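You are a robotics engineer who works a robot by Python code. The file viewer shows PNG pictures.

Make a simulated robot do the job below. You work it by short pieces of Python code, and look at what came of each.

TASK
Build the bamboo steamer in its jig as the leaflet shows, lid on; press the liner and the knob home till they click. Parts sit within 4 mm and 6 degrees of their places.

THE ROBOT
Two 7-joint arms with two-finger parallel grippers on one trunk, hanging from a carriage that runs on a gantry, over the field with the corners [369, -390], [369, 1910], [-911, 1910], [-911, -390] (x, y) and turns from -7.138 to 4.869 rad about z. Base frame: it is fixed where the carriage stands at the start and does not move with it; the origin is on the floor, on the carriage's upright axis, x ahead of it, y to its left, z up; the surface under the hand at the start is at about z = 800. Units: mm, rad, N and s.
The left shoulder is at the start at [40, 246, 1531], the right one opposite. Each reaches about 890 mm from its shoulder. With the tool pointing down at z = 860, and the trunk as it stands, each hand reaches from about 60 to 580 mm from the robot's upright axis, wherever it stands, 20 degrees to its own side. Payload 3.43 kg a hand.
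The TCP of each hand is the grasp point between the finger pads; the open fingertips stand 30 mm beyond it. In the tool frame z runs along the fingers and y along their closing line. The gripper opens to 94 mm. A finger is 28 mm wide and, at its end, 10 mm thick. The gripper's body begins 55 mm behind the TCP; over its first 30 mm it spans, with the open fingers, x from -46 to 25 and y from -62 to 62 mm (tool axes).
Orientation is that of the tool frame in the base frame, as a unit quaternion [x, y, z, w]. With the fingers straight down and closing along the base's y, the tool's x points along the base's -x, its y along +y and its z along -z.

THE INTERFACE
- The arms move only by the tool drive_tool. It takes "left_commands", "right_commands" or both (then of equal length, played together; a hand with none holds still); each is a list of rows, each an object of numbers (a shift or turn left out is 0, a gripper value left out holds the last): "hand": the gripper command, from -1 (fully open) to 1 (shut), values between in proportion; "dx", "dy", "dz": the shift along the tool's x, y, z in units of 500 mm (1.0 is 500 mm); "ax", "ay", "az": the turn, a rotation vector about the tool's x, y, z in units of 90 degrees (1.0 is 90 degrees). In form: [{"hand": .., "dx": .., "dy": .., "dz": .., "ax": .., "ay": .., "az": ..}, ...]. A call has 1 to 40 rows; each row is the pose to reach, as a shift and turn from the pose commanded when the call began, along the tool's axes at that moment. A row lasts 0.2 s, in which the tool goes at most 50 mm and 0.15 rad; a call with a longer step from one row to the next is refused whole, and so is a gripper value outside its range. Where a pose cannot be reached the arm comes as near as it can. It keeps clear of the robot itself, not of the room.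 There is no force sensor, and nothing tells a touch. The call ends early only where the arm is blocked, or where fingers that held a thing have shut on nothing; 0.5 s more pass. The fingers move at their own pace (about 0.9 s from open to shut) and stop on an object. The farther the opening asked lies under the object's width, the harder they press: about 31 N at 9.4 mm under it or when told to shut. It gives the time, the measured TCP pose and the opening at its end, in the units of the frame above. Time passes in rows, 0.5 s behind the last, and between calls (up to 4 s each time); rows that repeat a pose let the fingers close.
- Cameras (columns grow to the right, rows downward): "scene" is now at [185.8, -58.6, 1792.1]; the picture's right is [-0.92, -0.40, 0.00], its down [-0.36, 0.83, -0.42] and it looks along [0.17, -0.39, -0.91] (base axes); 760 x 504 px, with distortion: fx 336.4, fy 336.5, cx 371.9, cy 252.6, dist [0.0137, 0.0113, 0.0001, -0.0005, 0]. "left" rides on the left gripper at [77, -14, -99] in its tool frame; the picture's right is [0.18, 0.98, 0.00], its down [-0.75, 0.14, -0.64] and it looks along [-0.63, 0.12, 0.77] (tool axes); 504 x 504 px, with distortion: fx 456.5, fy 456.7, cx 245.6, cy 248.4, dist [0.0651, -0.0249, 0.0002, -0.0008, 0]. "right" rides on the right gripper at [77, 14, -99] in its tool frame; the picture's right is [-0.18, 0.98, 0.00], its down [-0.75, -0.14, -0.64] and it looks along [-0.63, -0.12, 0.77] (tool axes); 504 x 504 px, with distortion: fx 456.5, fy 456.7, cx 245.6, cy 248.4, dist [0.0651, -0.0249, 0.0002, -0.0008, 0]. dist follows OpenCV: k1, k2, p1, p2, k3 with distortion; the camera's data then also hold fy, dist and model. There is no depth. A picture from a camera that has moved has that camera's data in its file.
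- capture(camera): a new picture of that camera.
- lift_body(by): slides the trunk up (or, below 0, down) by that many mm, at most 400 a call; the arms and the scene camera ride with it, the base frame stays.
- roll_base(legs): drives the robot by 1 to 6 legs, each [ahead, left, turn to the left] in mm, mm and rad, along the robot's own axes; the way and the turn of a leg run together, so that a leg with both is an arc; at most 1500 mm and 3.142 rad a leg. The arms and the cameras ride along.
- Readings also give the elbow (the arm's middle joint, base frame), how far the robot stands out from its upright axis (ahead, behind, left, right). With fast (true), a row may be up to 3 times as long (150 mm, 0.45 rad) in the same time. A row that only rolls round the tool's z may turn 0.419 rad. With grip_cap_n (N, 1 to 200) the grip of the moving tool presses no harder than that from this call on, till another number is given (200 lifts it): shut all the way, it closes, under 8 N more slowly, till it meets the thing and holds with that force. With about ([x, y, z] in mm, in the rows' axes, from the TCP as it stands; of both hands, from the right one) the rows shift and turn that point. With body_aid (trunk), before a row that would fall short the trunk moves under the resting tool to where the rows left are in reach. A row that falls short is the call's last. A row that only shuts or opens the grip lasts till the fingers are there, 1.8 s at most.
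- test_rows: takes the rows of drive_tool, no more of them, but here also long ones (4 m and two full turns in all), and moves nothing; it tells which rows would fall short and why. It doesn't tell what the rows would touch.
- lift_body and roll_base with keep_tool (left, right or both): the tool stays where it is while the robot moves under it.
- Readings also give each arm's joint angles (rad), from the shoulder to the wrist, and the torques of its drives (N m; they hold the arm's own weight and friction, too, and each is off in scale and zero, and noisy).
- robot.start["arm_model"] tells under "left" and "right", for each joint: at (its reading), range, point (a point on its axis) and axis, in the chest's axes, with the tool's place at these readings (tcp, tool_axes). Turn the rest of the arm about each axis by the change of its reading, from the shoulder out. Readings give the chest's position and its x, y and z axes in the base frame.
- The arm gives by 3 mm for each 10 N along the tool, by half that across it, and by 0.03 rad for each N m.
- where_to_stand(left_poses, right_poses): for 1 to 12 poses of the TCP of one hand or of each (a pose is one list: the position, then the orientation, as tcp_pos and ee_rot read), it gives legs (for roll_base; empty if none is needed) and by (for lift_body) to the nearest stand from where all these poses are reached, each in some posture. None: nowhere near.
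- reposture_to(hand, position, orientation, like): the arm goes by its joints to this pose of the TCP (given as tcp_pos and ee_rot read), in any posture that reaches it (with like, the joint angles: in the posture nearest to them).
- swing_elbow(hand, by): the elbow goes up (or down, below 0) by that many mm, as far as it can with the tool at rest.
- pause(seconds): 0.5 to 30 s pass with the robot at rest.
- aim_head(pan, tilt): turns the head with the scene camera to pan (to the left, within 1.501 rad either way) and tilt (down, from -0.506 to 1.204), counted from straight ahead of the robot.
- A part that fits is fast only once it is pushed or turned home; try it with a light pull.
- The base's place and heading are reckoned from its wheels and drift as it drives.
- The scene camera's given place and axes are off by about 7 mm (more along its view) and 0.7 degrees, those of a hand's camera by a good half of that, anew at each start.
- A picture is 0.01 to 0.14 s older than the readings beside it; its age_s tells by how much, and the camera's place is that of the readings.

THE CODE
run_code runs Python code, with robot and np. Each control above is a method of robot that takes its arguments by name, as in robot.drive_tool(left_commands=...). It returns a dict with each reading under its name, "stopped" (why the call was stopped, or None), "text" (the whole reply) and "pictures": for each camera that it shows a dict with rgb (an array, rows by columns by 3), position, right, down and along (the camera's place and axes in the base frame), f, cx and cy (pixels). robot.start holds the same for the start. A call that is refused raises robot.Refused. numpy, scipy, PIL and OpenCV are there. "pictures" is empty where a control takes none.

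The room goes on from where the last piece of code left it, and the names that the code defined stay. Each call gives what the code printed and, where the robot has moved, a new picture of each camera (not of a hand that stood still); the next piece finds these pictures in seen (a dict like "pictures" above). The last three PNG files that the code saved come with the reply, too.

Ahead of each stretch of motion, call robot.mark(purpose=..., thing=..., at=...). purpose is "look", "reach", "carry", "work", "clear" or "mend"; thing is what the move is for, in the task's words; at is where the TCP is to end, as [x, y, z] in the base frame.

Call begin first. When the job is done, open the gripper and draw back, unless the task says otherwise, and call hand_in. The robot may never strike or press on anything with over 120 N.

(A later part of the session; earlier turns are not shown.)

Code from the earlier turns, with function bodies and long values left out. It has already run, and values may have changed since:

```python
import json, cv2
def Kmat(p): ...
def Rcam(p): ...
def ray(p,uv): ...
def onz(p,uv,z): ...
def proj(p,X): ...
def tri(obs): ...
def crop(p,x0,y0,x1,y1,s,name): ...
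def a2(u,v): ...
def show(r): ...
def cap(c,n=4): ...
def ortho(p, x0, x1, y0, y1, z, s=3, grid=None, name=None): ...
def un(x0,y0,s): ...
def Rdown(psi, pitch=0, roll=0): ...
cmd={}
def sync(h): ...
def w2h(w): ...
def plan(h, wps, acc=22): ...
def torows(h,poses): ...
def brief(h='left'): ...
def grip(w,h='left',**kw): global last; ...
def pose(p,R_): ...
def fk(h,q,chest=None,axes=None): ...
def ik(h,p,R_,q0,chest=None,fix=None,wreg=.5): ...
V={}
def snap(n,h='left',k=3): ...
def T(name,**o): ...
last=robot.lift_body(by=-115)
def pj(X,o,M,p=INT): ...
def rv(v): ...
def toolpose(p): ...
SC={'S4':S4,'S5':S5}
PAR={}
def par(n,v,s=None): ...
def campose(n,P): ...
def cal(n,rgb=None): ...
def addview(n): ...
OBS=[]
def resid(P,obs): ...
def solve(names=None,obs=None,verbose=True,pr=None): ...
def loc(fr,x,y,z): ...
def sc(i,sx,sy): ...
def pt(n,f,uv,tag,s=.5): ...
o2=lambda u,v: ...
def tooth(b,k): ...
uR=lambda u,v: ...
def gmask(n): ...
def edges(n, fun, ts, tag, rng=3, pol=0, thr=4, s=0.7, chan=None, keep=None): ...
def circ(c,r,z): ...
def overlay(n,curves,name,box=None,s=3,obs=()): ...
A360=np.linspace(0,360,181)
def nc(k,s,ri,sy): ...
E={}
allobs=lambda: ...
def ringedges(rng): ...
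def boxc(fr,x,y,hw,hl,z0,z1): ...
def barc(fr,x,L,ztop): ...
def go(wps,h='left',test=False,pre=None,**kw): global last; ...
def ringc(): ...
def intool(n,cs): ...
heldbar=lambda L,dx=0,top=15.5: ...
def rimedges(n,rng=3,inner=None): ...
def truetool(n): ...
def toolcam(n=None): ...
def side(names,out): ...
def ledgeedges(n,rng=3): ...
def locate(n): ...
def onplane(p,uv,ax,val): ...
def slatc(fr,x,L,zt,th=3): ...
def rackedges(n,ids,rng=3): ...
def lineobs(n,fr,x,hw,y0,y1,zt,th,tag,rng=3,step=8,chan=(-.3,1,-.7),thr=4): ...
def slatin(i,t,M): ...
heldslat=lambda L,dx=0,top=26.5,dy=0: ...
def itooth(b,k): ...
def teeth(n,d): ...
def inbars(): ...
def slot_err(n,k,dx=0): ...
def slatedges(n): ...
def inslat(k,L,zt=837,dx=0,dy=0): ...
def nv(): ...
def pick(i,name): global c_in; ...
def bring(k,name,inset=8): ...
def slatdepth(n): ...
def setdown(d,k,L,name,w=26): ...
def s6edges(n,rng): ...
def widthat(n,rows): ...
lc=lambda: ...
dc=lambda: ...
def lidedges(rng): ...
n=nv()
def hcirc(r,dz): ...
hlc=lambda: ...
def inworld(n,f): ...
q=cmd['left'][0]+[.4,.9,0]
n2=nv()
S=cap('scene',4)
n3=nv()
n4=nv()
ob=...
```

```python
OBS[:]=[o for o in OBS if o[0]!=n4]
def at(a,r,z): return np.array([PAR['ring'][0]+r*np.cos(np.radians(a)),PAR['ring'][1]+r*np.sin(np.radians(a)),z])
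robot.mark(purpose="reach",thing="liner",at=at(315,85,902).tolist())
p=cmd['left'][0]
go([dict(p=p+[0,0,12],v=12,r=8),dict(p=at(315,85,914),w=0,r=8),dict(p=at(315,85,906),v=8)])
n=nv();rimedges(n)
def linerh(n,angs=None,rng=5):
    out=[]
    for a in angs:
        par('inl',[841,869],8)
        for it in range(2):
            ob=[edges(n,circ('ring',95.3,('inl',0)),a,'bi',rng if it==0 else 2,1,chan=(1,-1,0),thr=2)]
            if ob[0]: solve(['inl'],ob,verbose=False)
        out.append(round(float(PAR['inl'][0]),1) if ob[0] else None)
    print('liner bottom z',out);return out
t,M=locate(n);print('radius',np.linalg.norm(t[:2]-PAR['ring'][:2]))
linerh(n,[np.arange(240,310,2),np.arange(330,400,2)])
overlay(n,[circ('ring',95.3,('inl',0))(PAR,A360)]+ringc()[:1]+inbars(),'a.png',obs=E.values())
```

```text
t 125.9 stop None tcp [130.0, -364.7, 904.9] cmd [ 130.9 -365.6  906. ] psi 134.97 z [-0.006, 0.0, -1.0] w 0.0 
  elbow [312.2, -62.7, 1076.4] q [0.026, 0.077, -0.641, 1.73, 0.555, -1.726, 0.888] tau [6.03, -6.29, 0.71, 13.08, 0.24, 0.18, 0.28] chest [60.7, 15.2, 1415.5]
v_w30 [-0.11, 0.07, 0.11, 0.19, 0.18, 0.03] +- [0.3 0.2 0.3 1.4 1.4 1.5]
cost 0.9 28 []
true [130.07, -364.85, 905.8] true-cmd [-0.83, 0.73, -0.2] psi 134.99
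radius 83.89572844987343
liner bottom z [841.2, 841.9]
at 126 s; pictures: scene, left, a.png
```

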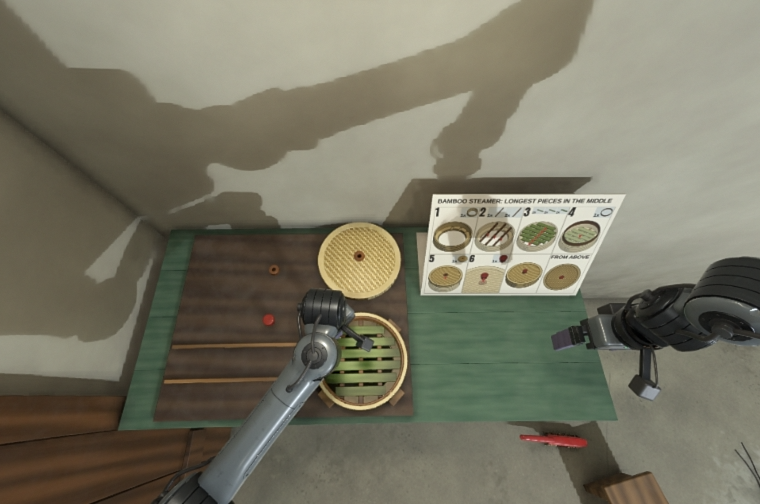

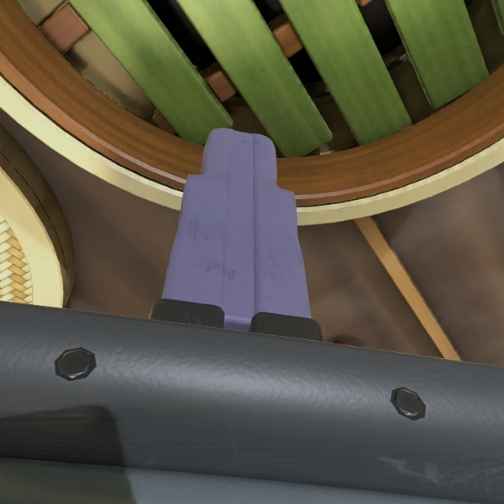

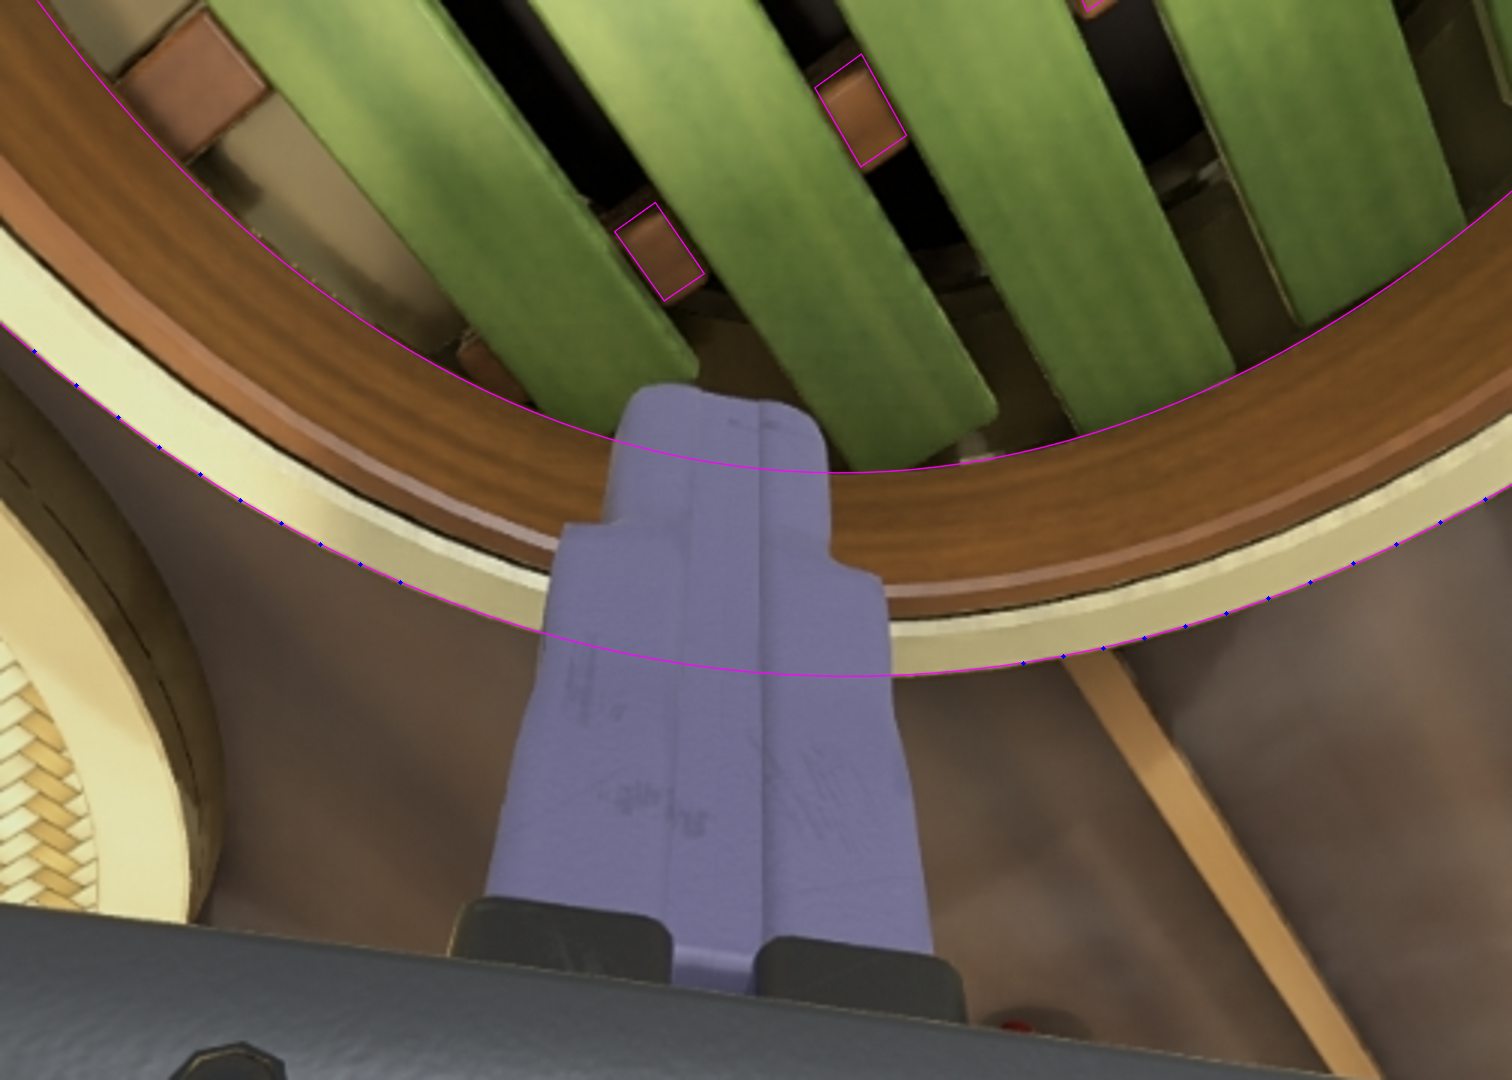

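```python
nh=n
robot.mark(purpose="work",thing="liner",at=at(315,85,897).tolist())
go([dict(p=at(315,86.2,903),v=4,r=1),dict(p=at(315,86.2,893),v=3)])
n=nv();rimedges(n);t,M=locate(n);print('radius',np.linalg.norm(t[:2]-PAR['ring'][:2]))
linerh(n,[np.arange(240,310,2),np.arange(330,400,2)])
overlay(n,[circ('ring',95.3,('inl',0))(PAR,A360)]+ringc()[:1]+inbars(),'a.png',obs=E.values())
S=cap('scene',4);crop(S,305,305,420,420,9,'b.png')
```

```text
t 127.1 stop None tcp [132.7, -367.2, 899.7] cmd [ 131.7 -366.4  893. ] psi 134.97 z [-0.007, -0.006, -1.0] w 0.0 
  elbow [310.5, -61.7, 1075.6] q [0.017, 0.066, -0.625, 1.71, 0.553, -1.696, 0.874] tau [3.61, -4.21, 0.4, 6.99, 0.15, 0.61, 0.06] chest [60.2, 14.9, 1415.5]
v_w31 [-0.55, 0.24, -0.49, -0.03, 0.37, 0.21] +- [0.3 0.2 0.3 1.4 1.5 1.5]
cost 2.2 26 []
true [131.86, -365.97, 898.69] true-cmd [0.11, 0.46, 5.69] psi 135.01
radius 85.95676993447422
liner bottom z [839.0, 837.8]
at 127 s; pictures: scene, left, a.png, b.png
```

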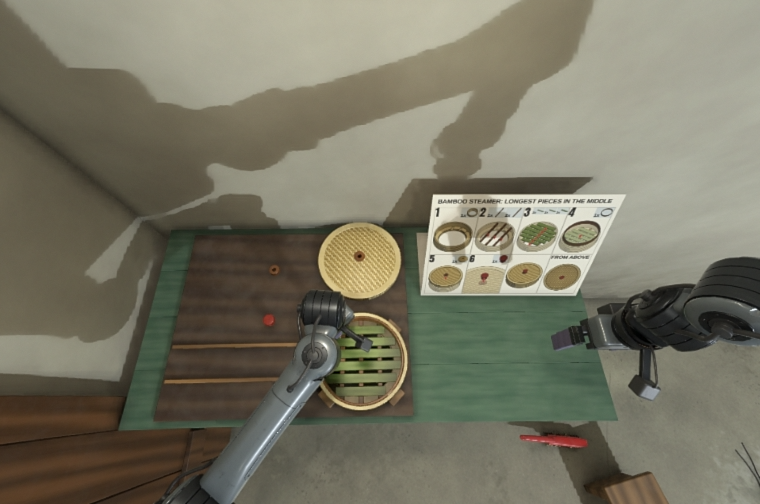

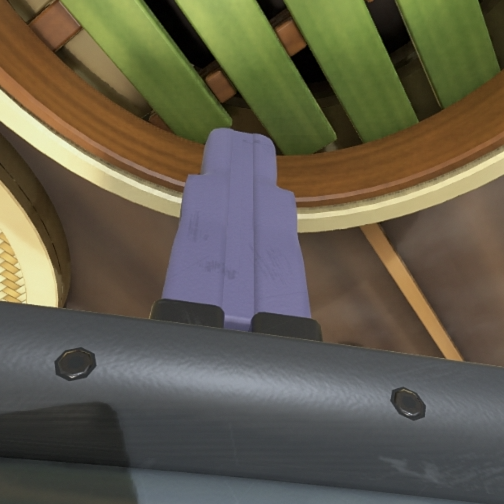

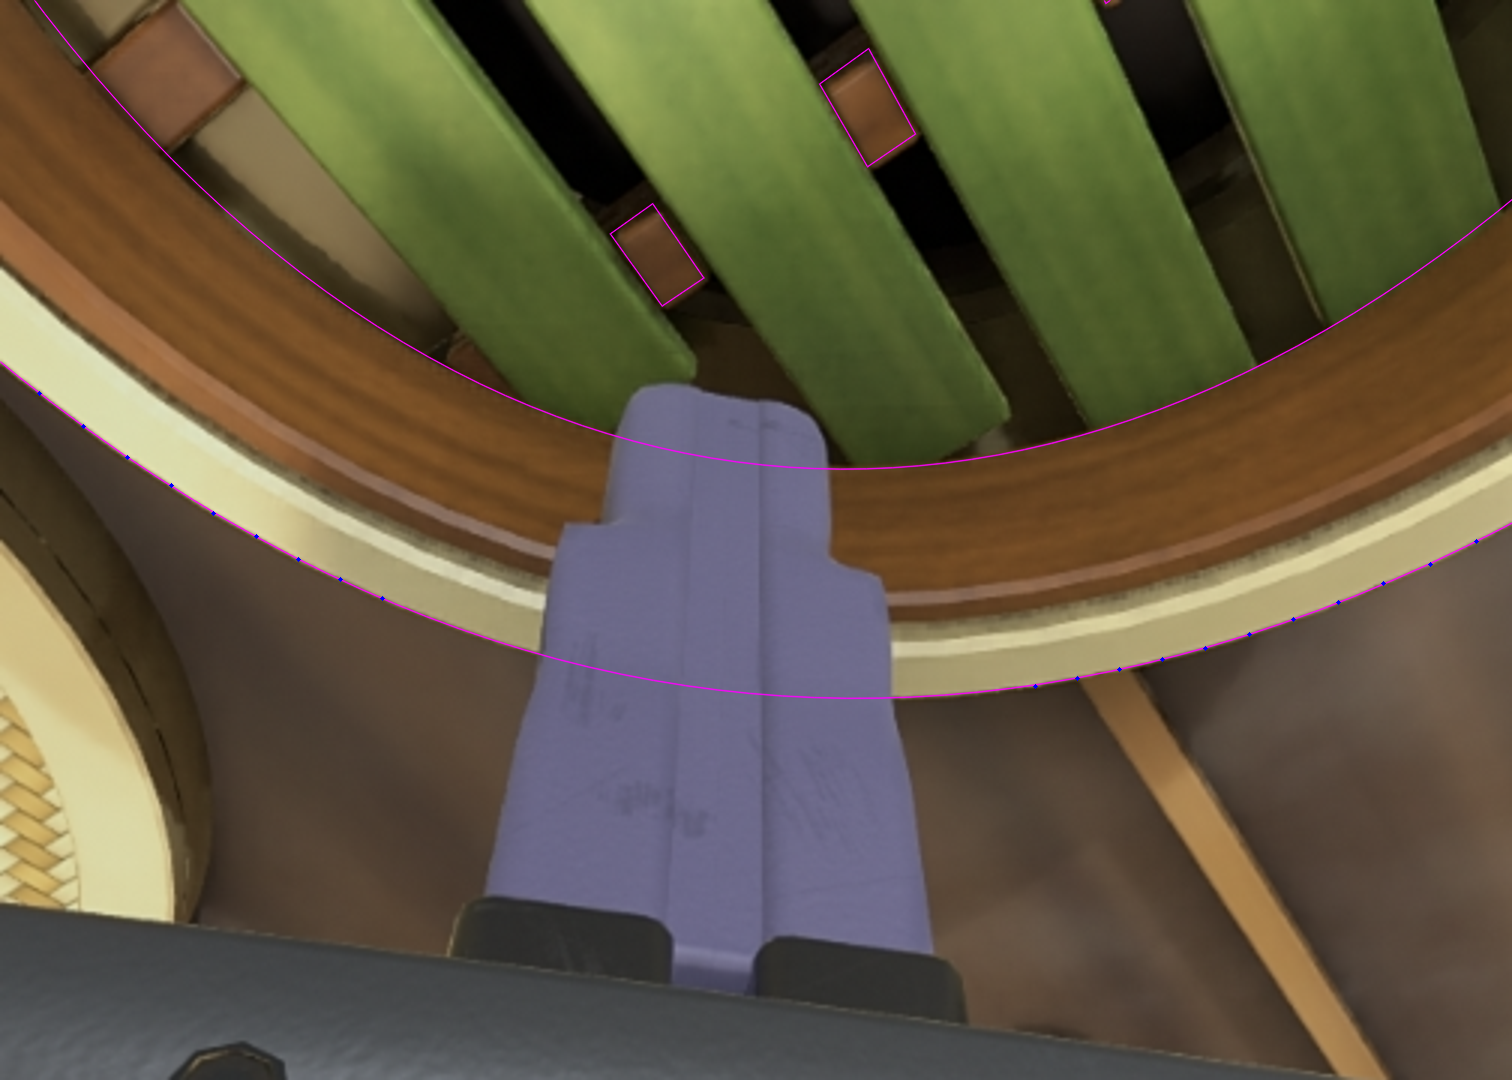

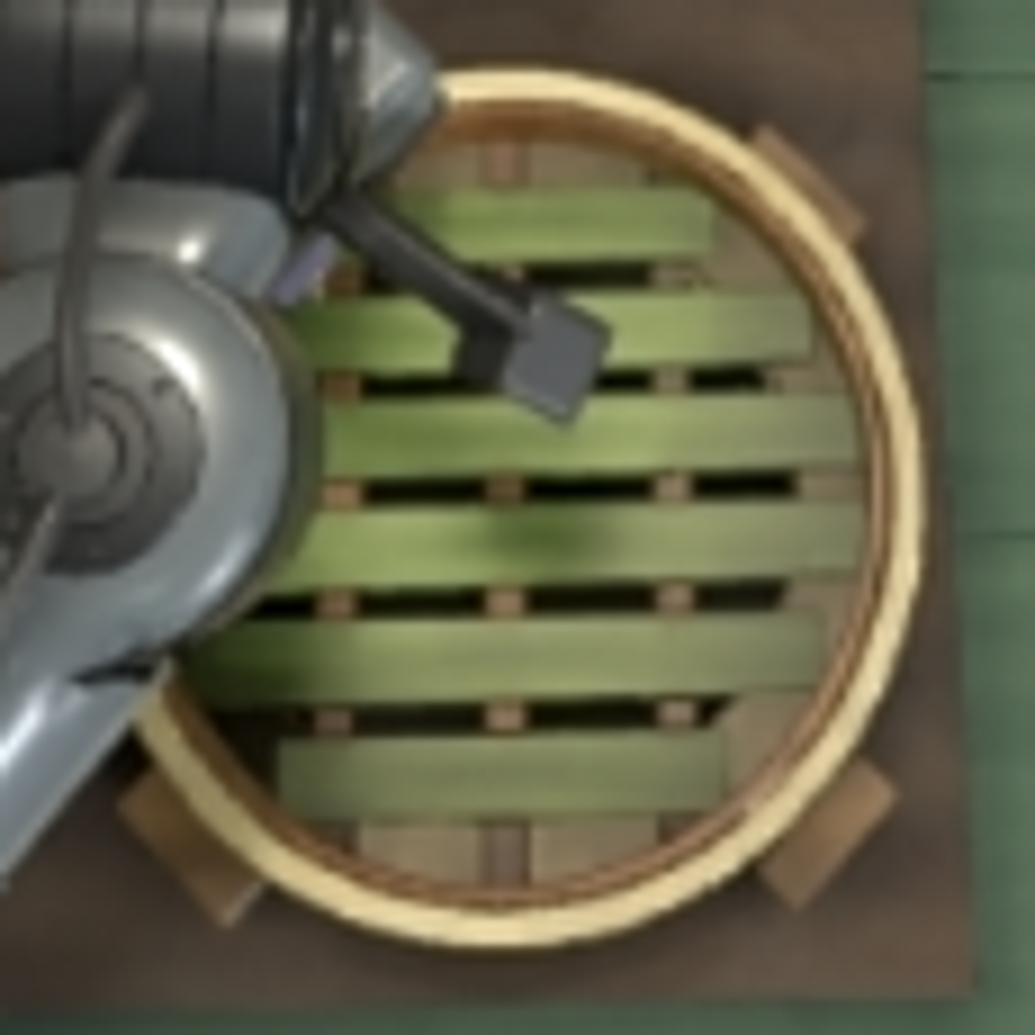

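```python
robot.mark(purpose="reach",thing="liner",at=at(135,85,902).tolist())
go([dict(p=at(315,85.5,911),v=10,r=5),dict(p=at(315,20,911))])
n=nv();rimedges(n);t,M=locate(n)
linerh(n,[np.arange(240,310,2),np.arange(330,400,2)])
overlay(n,[circ('ring',95.3,838.5)(PAR,A360)],'a.png')
```

```text
t 128.6 stop None tcp [85.6, -319.7, 912.6] cmd [  84.9 -319.6  911. ] psi 134.97 z [-0.004, -0.0, -1.0] w 0.0 
  elbow [319.2, -58.7, 1076.6] q [0.024, 0.113, -0.834, 1.787, 0.592, -1.744, 1.051] tau [4.58, -8.02, 0.78, 12.32, 0.07, -0.03, 0.22] chest [60.0, 15.0, 1415.3]
v_w32 [-0.38, 0.03, -0.32, 0.02, 0.65, 0.05] +- [0.3 0.3 0.2 1.4 1.4 1.5]
cost 1.2 27 []
true [84.92, -319.34, 911.71] true-cmd [-0.02, 0.29, 0.71] psi 134.98
liner bottom z [841.4, 841.1]
at 129 s; pictures: scene, left, a.png
```

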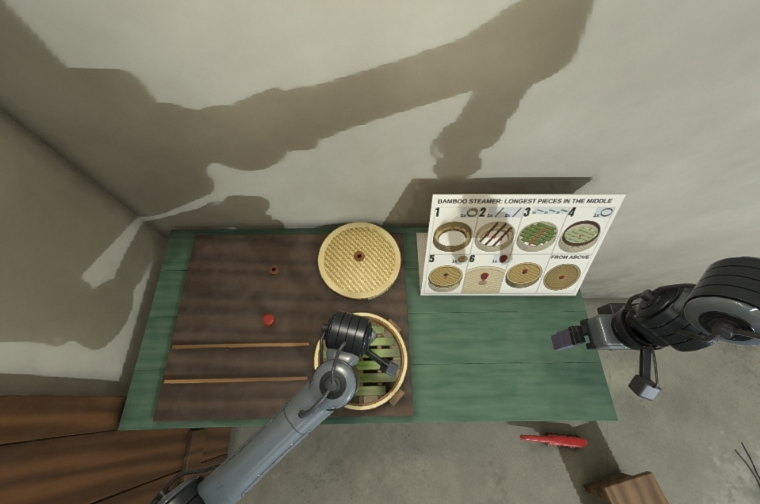

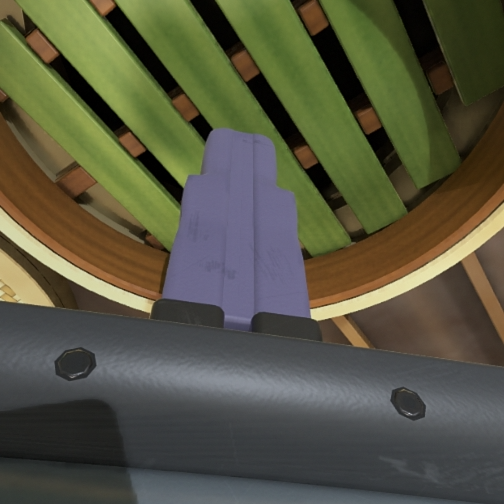

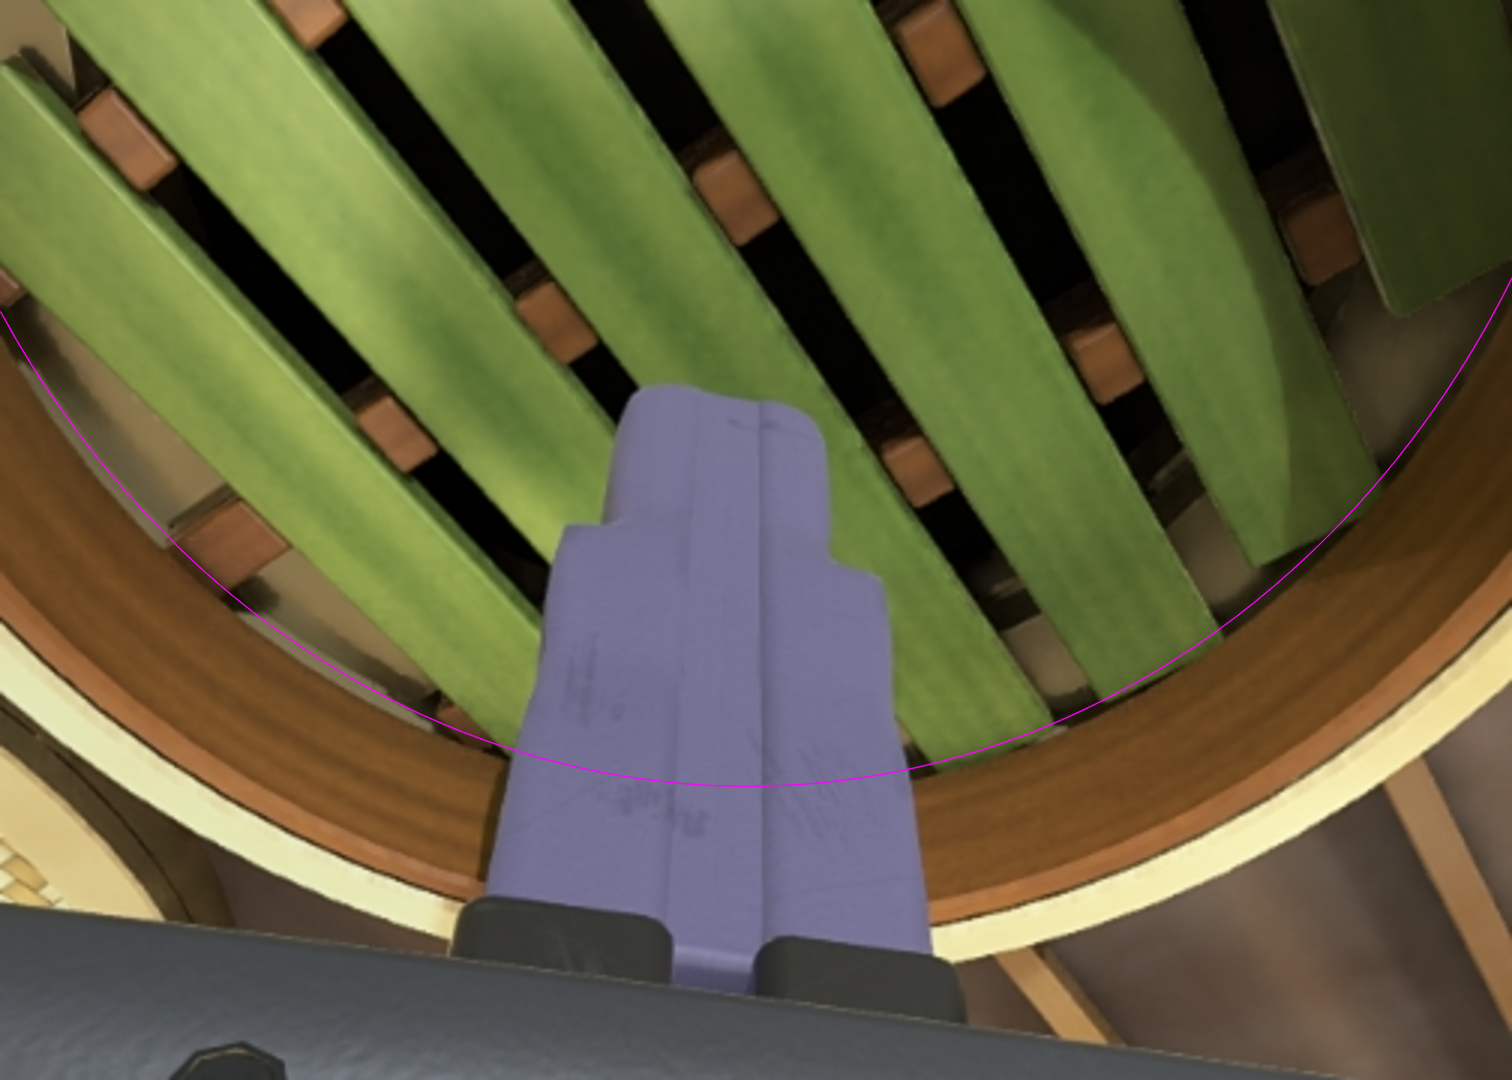

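```python
sync('right');qr=np.array(last['right_joint angles']);pr=cmd['right'][0];Rr=cmd['right'][1]
# self-motion of the right arm
def jac(h,q):
    a,b,c=fk(h,q);J=[]
    for i in range(7):
        d=np.array(q,float);d[i]+=1e-4;a2_,b2,c2=fk(h,d);J.append(np.r_[a2_-a,300*cv2.Rodrigues(b2@b.T)[0].ravel()]/1e-4)
    return np.array(J).T
q=qr.copy();prev=None
for i in range(140):
    v=np.linalg.svd(jac('right',q))[2][-1]
    if prev is None:
        if fk('right',q+.01*v)[2][3][2]>fk('right',q)[2][3][2]: v=-v
    elif v@prev<0: v=-v
    prev=v;q=q+.04*v
    if i%14==0: print(np.round(q,2).tolist(),fk('right',q)[2][3])
for tgt,psi in(([-60,-305,950],180),([-120,-290,960],180),([-15,-305.5,930],180)):
  for q5 in(-.6,0,.6):
    qq,e,el=ik('right',np.array(tgt),Rdown(psi),[-.1,.1,.5,1.8,q5,-1.7,0.5],fix=(4,q5))
    if e>2: qq,e,el=ik('right',np.array(tgt),Rdown(psi),[-.1,.1,-.5,1.8,q5,1.7,0.5],fix=(4,q5))
    Pth=np.array([fk('right',qr+(qq-qr)*s)[0] for s in np.linspace(0,1,21)])
    print(tgt,np.round(qq,2).tolist(),round(e,1),el,'path min',Pth.min(0),'max',Pth.max(0))
```

```text
[-0.75, 2.06, 0.11, 2.14, -0.8, -0.04, 2.34] [-486.3 -150.5 1512.2]
[-0.93, 1.82, 0.46, 2.12, -1.08, -0.11, 2.26] [-512.7 -112.  1451. ]
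[-1.27, 1.73, 0.87, 2.1, -1.2, -0.16, 2.22] [-518.5  -96.8 1419.3]
[-1.64, 1.7, 1.28, 2.1, -1.27, -0.18, 2.21] [-519.8  -89.6 1401.7]
[-2.01, 1.7, 1.69, 2.09, -1.32, -0.2, 2.19] [-519.9  -84.5 1387.6]
[-2.39, 1.71, 2.11, 2.09, -1.38, -0.23, 2.18] [-519.2  -79.4 1372.1]
[-2.75, 1.76, 2.52, 2.08, -1.47, -0.26, 2.17] [-516.3  -72.6 1348.3]
[-3.02, 1.92, 2.92, 2.05, -1.66, -0.35, 2.14] [-503.   -62.6 1296.8]
[-3.07, 2.21, 3.2, 2.0, -2.0, -0.51, 2.14] [-460.   -64.  1217.2]
[-2.99, 2.5, 3.39, 1.95, -2.39, -0.68, 2.22] [-395.9  -89.7 1155.8]
[-60, -305, 950] [-0.25, -0.12, -0.18, 2.04, -0.6, -1.85, -0.86] 0.0 [-140.1   32.6 1082.7] path min [-384.5 -327.1  903.3] max [ -60.  -302.8 1045.2]
[-60, -305, 950] [-0.21, 0.1, -0.42, 2.06, -0.0, -1.83, -1.15] 0.0 [-205.8   21.1 1078.3] path min [-378.2 -347.9  912.9] max [ -60.  -305.  1045.2]
[-60, -305, 950] [2.18, 0.95, -1.44, 2.49, 0.79, 1.99, -2.19] 661.0 [-447.5 -196.6 1546.1] path min [-361.8 -378.7 1045.2] max [ -97.   -83.8 1514.4]
[-120, -290, 960] [-0.33, -0.18, 0.01, 2.15, -0.6, -1.86, -1.07] 0.0 [-126.2   56.4 1089.7] path min [-371.  -335.3  933.7] max [-120.  -290.  1045.2]
[-120, -290, 960] [-0.32, 0.08, -0.24, 2.17, -0.0, -1.84, -1.33] 0.0 [-206.    56.  1084.6] path min [-364.8 -354.3  939.9] max [-120.  -290.  1045.2]
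[-120, -290, 960] [2.38, 1.1, -1.63, 2.49, 0.78, 1.99, -2.37] 636.4 [-475.6 -144.5 1546.3] path min [-361.8 -378.5 1045.2] max [-107.   -87.3 1511.7]
[-15, -305.5, 930] [-0.2, -0.07, -0.32, 1.93, -0.6, -1.8, -0.69] 0.0 [-152.1   15.7 1078.9] path min [-396.1 -322.4  872.8] max [ -15.  -294.9 1045.2]
[-15, -305.5, 930] [-0.15, 0.09, -0.55, 1.95, -0.0, -1.78, -1.03] 0.0 [-201.3    2.4 1076.3] path min [-388.6 -340.7  882.9] max [ -15.  -305.5 1045.2]
[-15, -305.5, 930] [2.1, 0.84, -1.37, 2.49, 0.8, 1.99, -2.06] 689.8 [-421.8 -230.  1545.8] path min [-361.8 -378.4 1045.2] max [ -89.6  -80.6 1516.2]
at 129 s; pictures: none, as the robot has not moved
```

```python
robot.mark(purpose="reach",thing="liner",at=at(0,85.5,906).tolist())
go([dict(p=at(0,85.5,907),R=Rdown(0))])
n=nv();nL=n;rimedges(n);t,M=locate(n)
overlay(n,ringc()[:2]+inbars(),'a.png',obs=E.values())
tg=np.array([-130,-295,980]);qq,e,el=ik('right',tg,Rdown(180),[-.32,.08,-.24,2.17,0,-1.84,-1.33],fix=(4,-.1));print(qq,e,el)
robot.mark(purpose="reach",thing="liner",at=at(180,85.5,906).tolist())
last=robot.reposture_to(hand='right',position=tg.tolist(),orientation=Rdown(180).as_quat().tolist(),like=qq.tolist())
cmd['right']=[tg.astype(float),Rdown(180),94.];brief('right');brief()
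```

```text
t 132.8 stop None tcp [157.8, -304.0, 906.3] cmd [ 156.3 -305.5  907. ] psi -0.11 z [-0.002, 0.0, -1.0] w 0.0 
  elbow [307.5, 24.1, 1078.4] q [-0.236, 0.026, -0.337, 1.936, -0.372, -1.71, -0.859] tau [4.15, -5.19, -0.24, 12.52, 0.11, 0.03, 0.03] chest [60.0, 15.1, 1415.3]
v_w33 [-0.49, 0.13, 0.73, -1.49, 0.97, -0.14] +- [0.1 0.2 0.2 1.4 1.4 1.4]
cost 37.1 51 [('w33', 'out', 2.0)]
true [157.32, -304.06, 907.38] true-cmd [1.02, 1.42, 0.38] psi -0.13
[-0.3  0.  -0.2  2.2 -0.1 -1.9 -1.3] 0.00022594757536224794 [-186.8   52.  1083.1]
t 137.5 stop None tcp [-130.0, -294.9, 978.8] cmd [-130. -295.  980.] psi -180.00 z [-0.002, 0.002, -1.0] w 94.1 
  elbow [-186.2, 51.5, 1085.2] q [-0.309, 0.012, -0.159, 2.203, -0.117, -1.901, -1.319] tau [4.48, -0.75, -0.72, 8.22, -0.04, 0.07, 0.06] chest [60.0, 15.1, 1415.5]
t 137.5 stop None tcp [157.9, -304.3, 906.5] cmd [ 156.3 -305.5  907. ] psi -0.11 z [-0.004, -0.002, -1.0] w 0.0 
  elbow [307.5, 24.1, 1078.4] q [-0.236, 0.026, -0.337, 1.936, -0.37, -1.71, -0.855] tau [2.54, -5.27, -0.14, 13.14, 0.15, 0.11, -0.01] chest [60.0, 15.1, 1415.5]
at 138 s; pictures: scene, right, left, a.png
```

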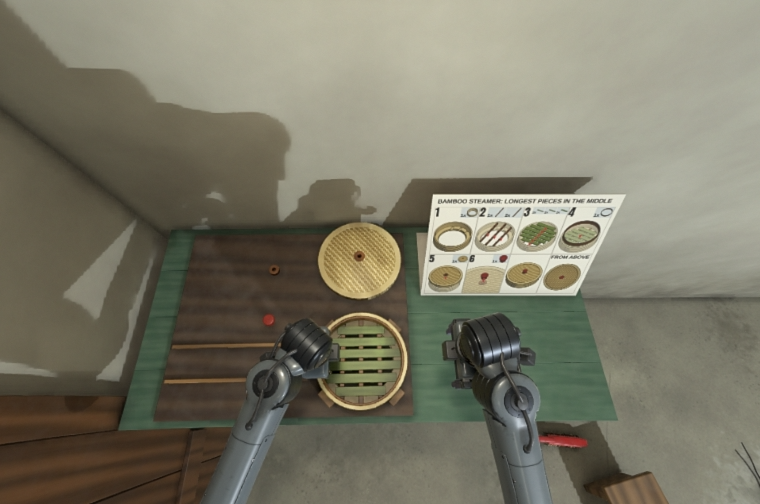

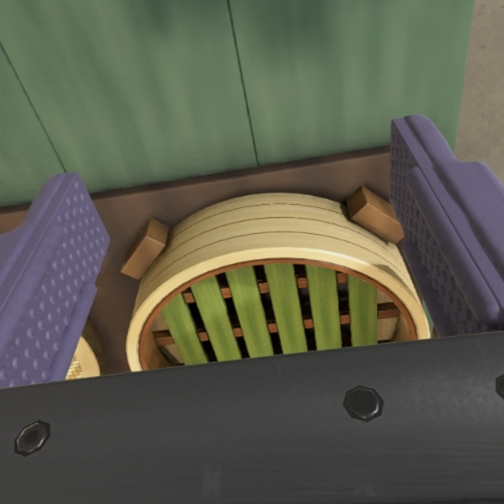

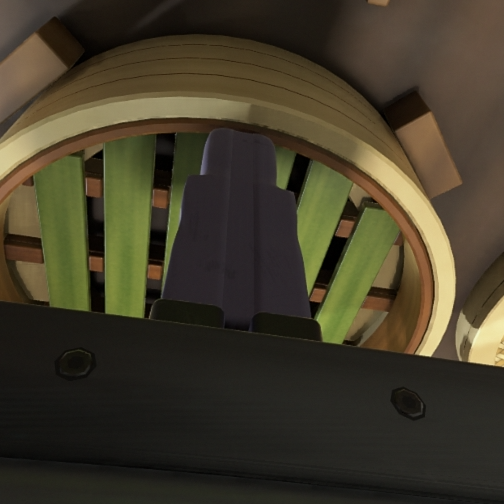

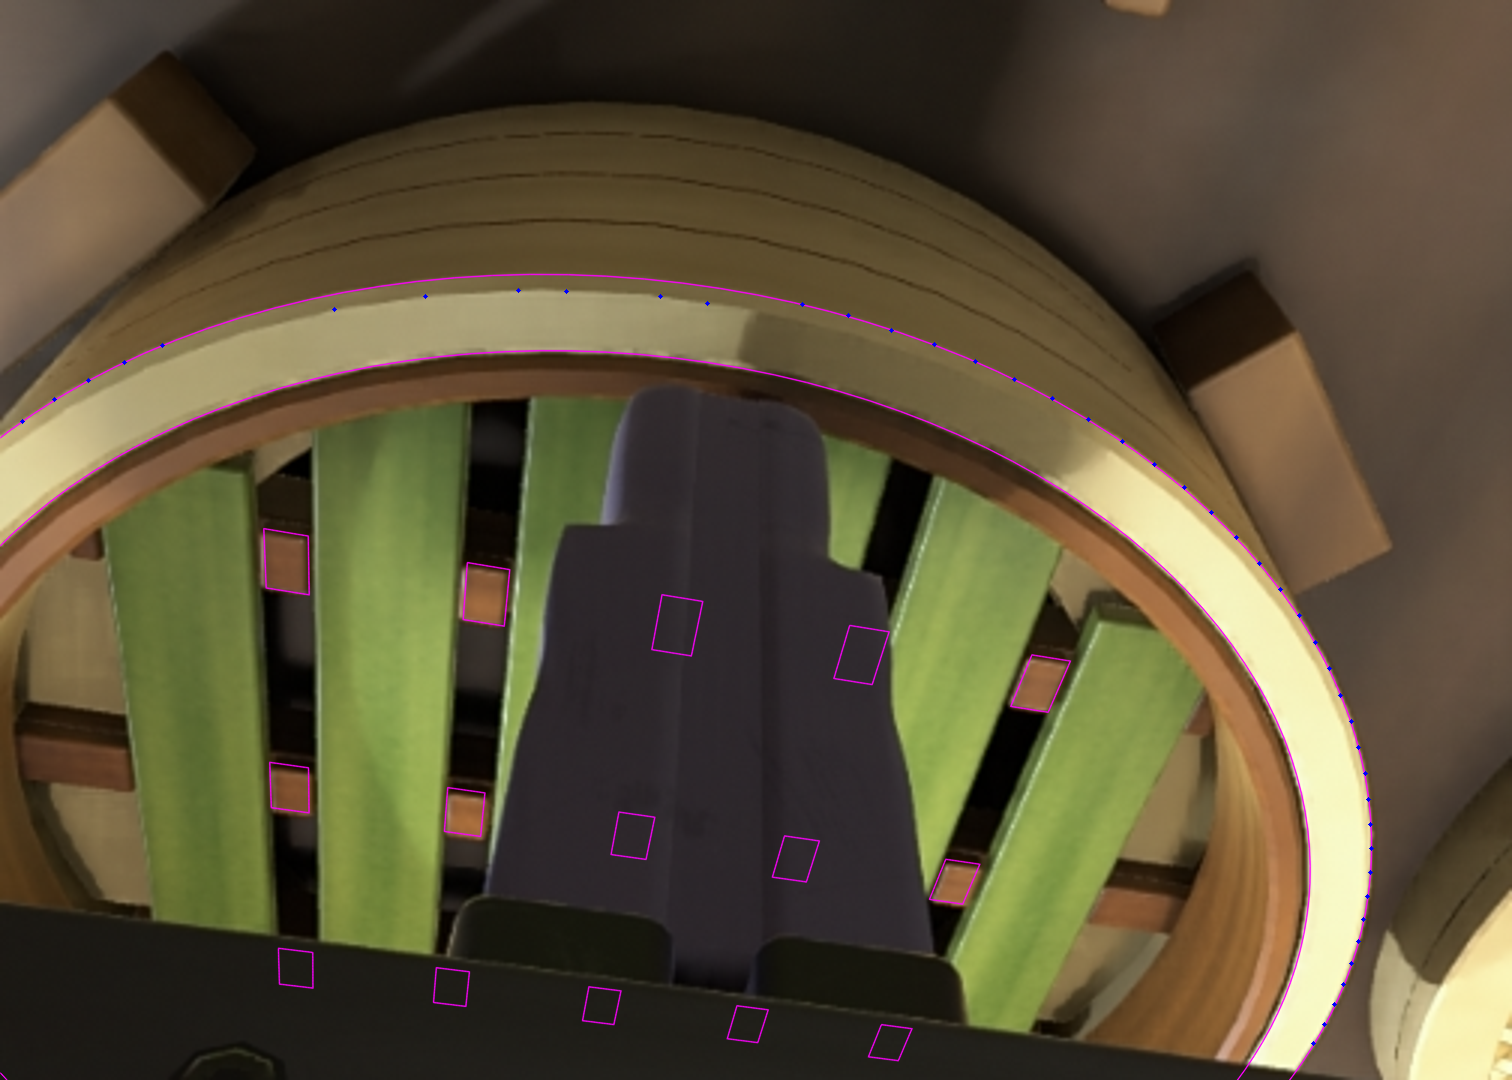

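```python
snap('R2',h='right');crop(V['R2'],0,100,504,400,3,'b.png')
W=[dict(p=at(180,85.5,922),w=0,r=10),dict(p=at(180,85.5,907),v=8)]
go(W,h='right',test=True);go(W,h='right')
snap('R3',h='right');crop(V['R3'],0,0,504,400,3,'a.png')
```

```text
7 every row is in reach
t 139.3 stop None tcp [-15.6, -304.3, 906.8] cmd [ -14.7 -305.5  907. ] psi 179.89 z [-0.002, -0.002, -1.0] w 0.1 
  elbow [-197.5, 7.0, 1077.4] q [-0.164, 0.075, -0.51, 1.89, -0.133, -1.712, -0.939] tau [5.75, -3.2, -0.6, 8.92, 0.01, 0.13, 0.08] chest [59.9, 15.1, 1415.5]
at 139 s; pictures: scene, right, b.png, a.png
```

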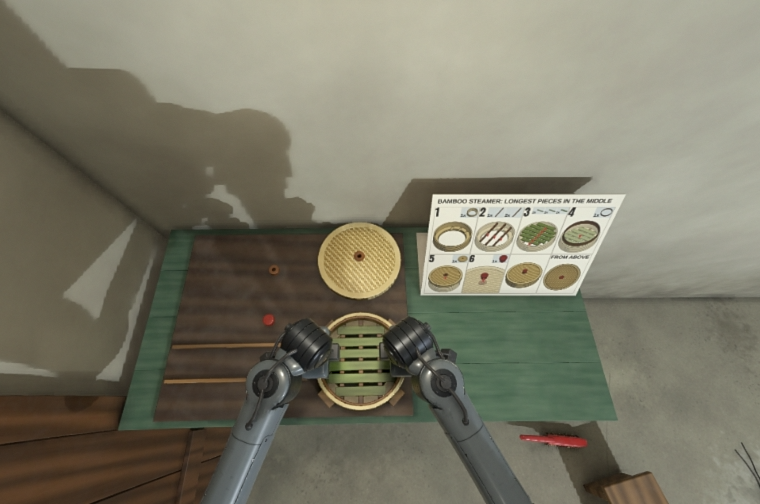

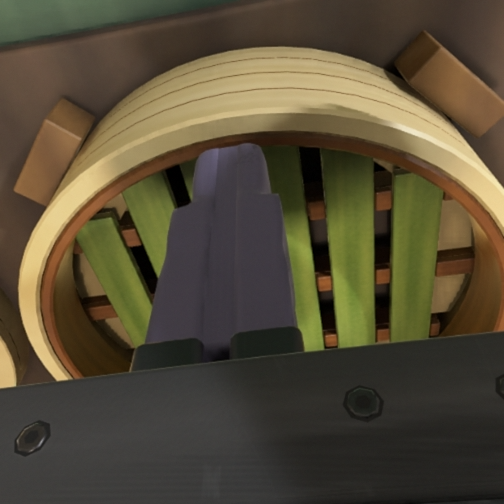

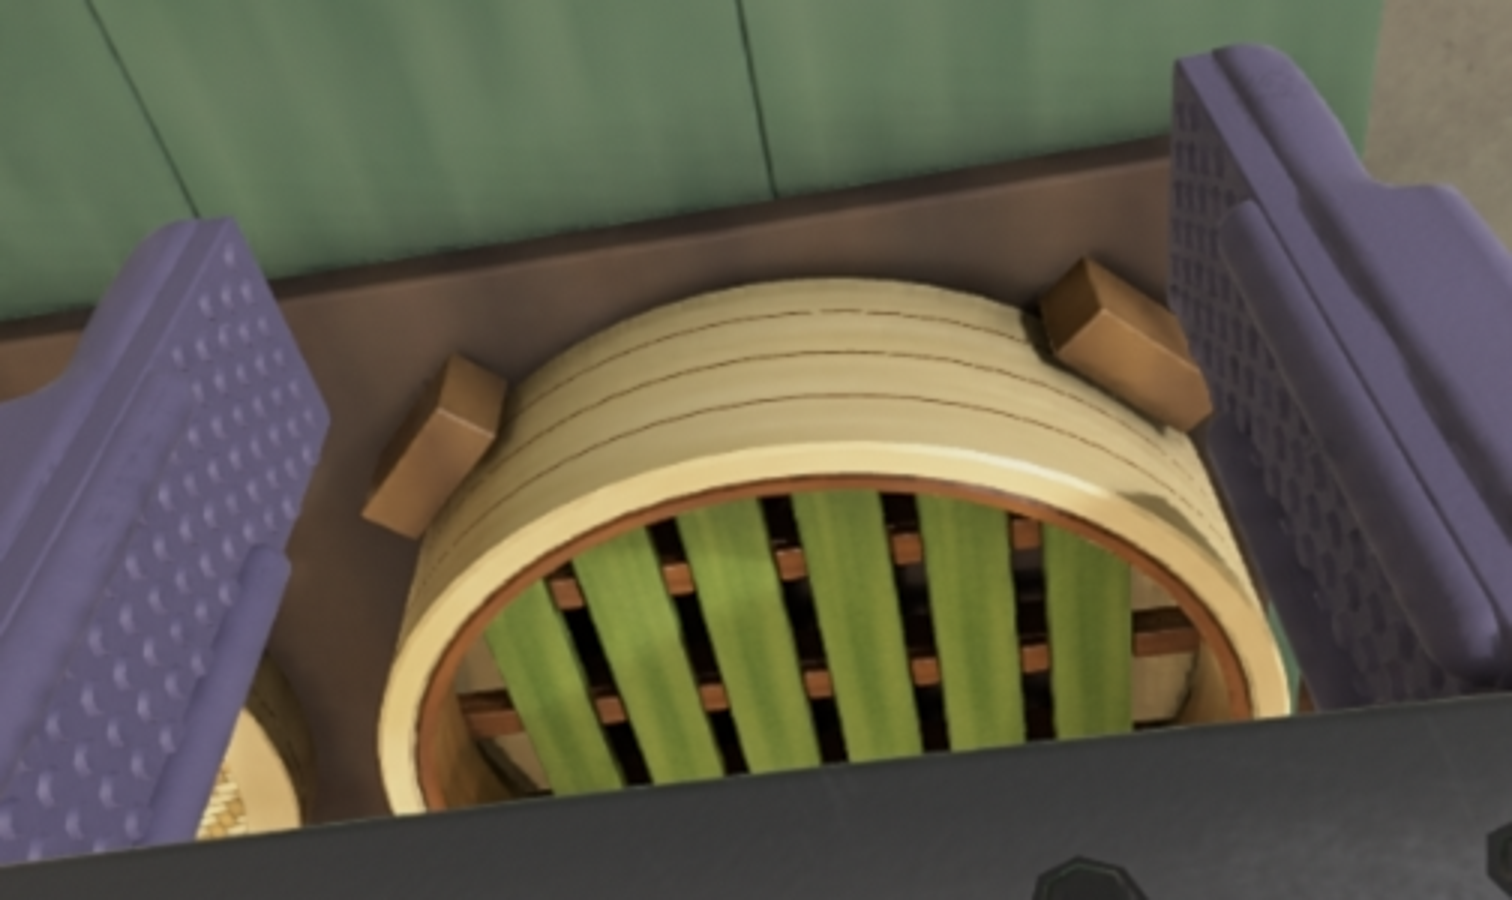

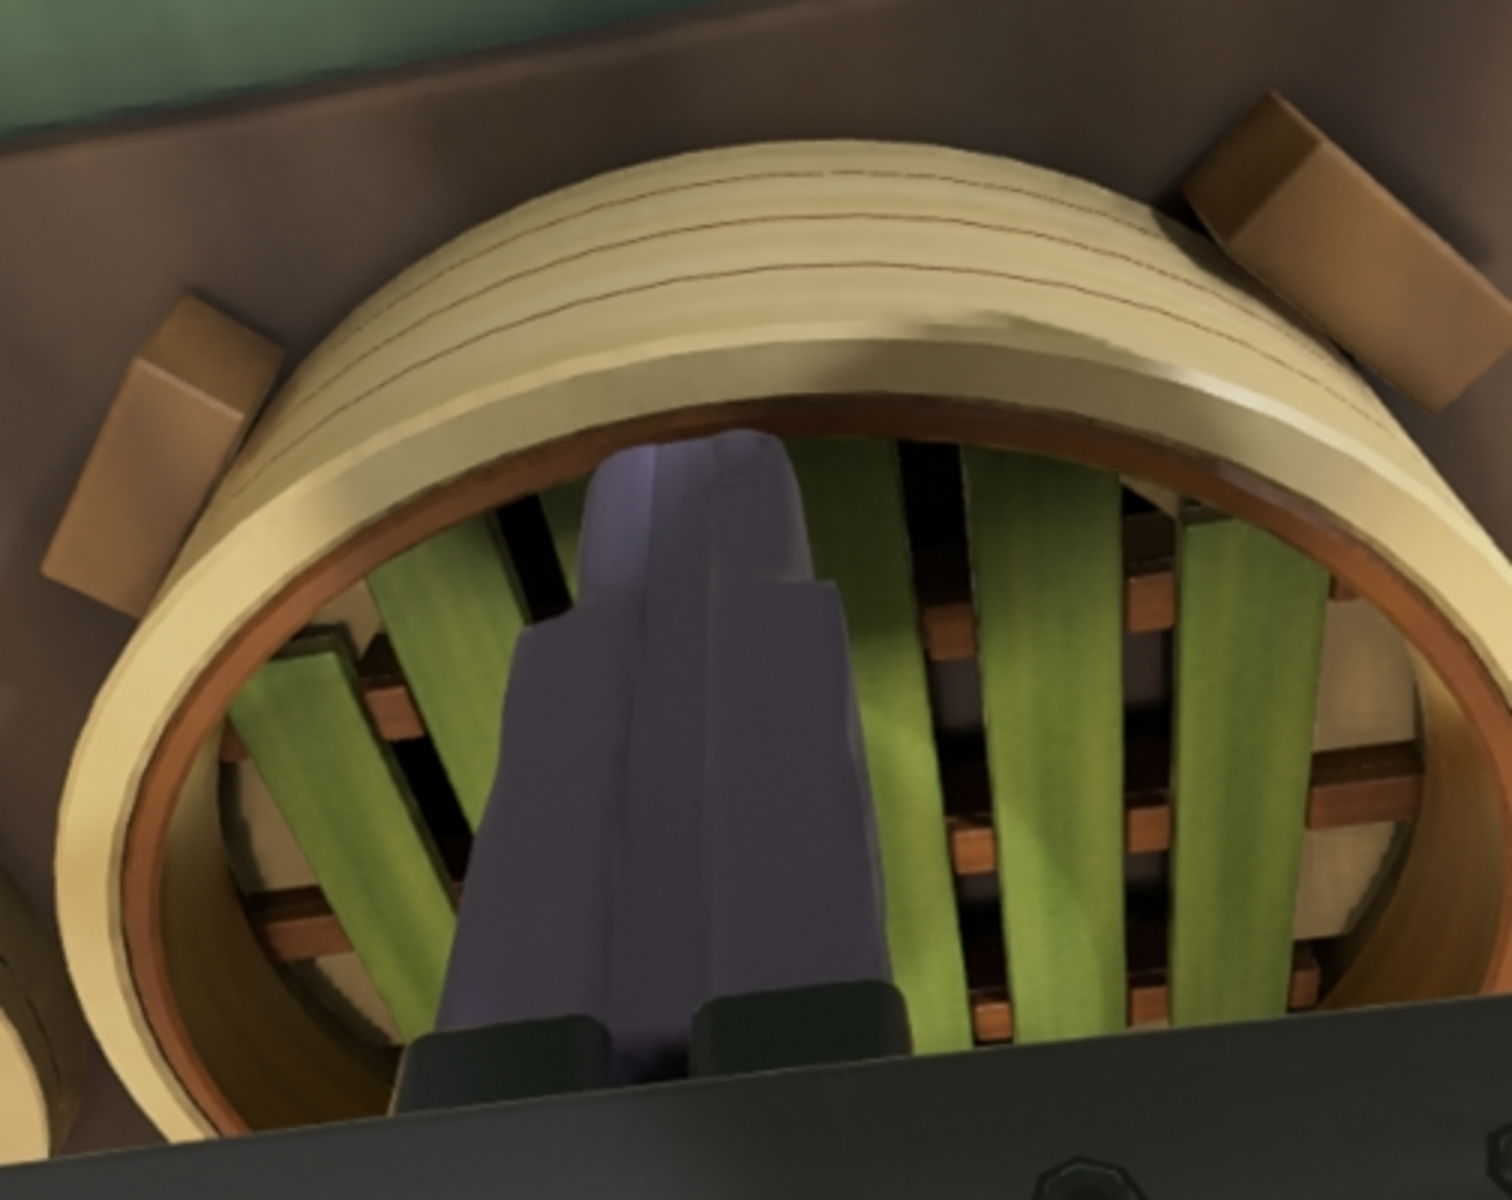

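```python
def go2(wl,wr,**kw):
    global last
    pl,pr=plan('left',wl),plan('right',wr);N=max(len(pl),len(pr));pl+=[pl[-1]]*(N-len(pl));pr+=[pr[-1]]*(N-len(pr))
    last=robot.drive_tool(left_commands=torows('left',pl),right_commands=torows('right',pr),**kw)
    cmd['left']=list(pl[-1]);cmd['right']=list(pr[-1])
    if last['stopped']: print(last['text']);sync('left');sync('right')
    brief('left');brief('right')
robot.mark(purpose="work",thing="liner",at=at(0,85,898).tolist())
go2([dict(p=at(0,84.7,903),v=4,r=1),dict(p=at(0,84.7,892),v=3)],[dict(p=at(180,84.8,903),v=4,r=1),dict(p=at(180,84.8,892),v=3)])
n=nv();snap('R4',h='right')
def rim2(n,angs):
    E[n+'o']=edges(n,circ('ring',('rr',0),('rz',0)),angs,'out',4,-1,thr=10);E[n+'b']=edges(n,circ('ring',('rr',0),811),np.arange(-25,26,4),'bot',5,-1,thr=3)
rim2(n,np.arange(220,310,3));locate(n);linerh(n,[np.arange(225,275,2),np.arange(95,125,2)])
crop(V[n],0,0,504,360,3,'a.png');crop(V['R4'],0,0,504,400,3,'b.png')
```

```text
t 140.5 stop None tcp [157.2, -305.0, 901.1] cmd [ 155.5 -305.5  892. ] psi 0.11 z [0.006, -0.002, -1.0] w 0.0 
  elbow [309.0, 18.6, 1080.3] q [-0.225, 0.042, -0.353, 1.911, -0.368, -1.695, -0.838] tau [1.86, -1.68, -0.94, 2.4, 0.32, 1.89, 0.07] chest [60.6, 15.1, 1417.1]
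t 140.5 stop None tcp [-14.5, -305.4, 899.2] cmd [ -14.  -305.5  892. ] psi 180.00 z [-0.008, -0.002, -1.0] w 0.1 
  elbow [-197.8, 2.5, 1079.1] q [-0.159, 0.082, -0.52, 1.869, -0.133, -1.695, -0.927] tau [2.36, -1.4, -1.11, 1.47, 0.06, 1.37, 0.09] chest [60.6, 15.1, 1417.1]
v_w34 [-0.43, 0.71, 0.06, 0.06, 0.24, -0.69] +- [0.1 0.2 0.3 1.4 1.4 1.5]
cost 3.3 29 []
true [156.95, -304.58, 900.22] true-cmd [1.45, 0.9, 8.22] psi 0.03
liner bottom z [839.9, 839.8]
at 141 s; pictures: scene, right, left, a.png, b.png
```

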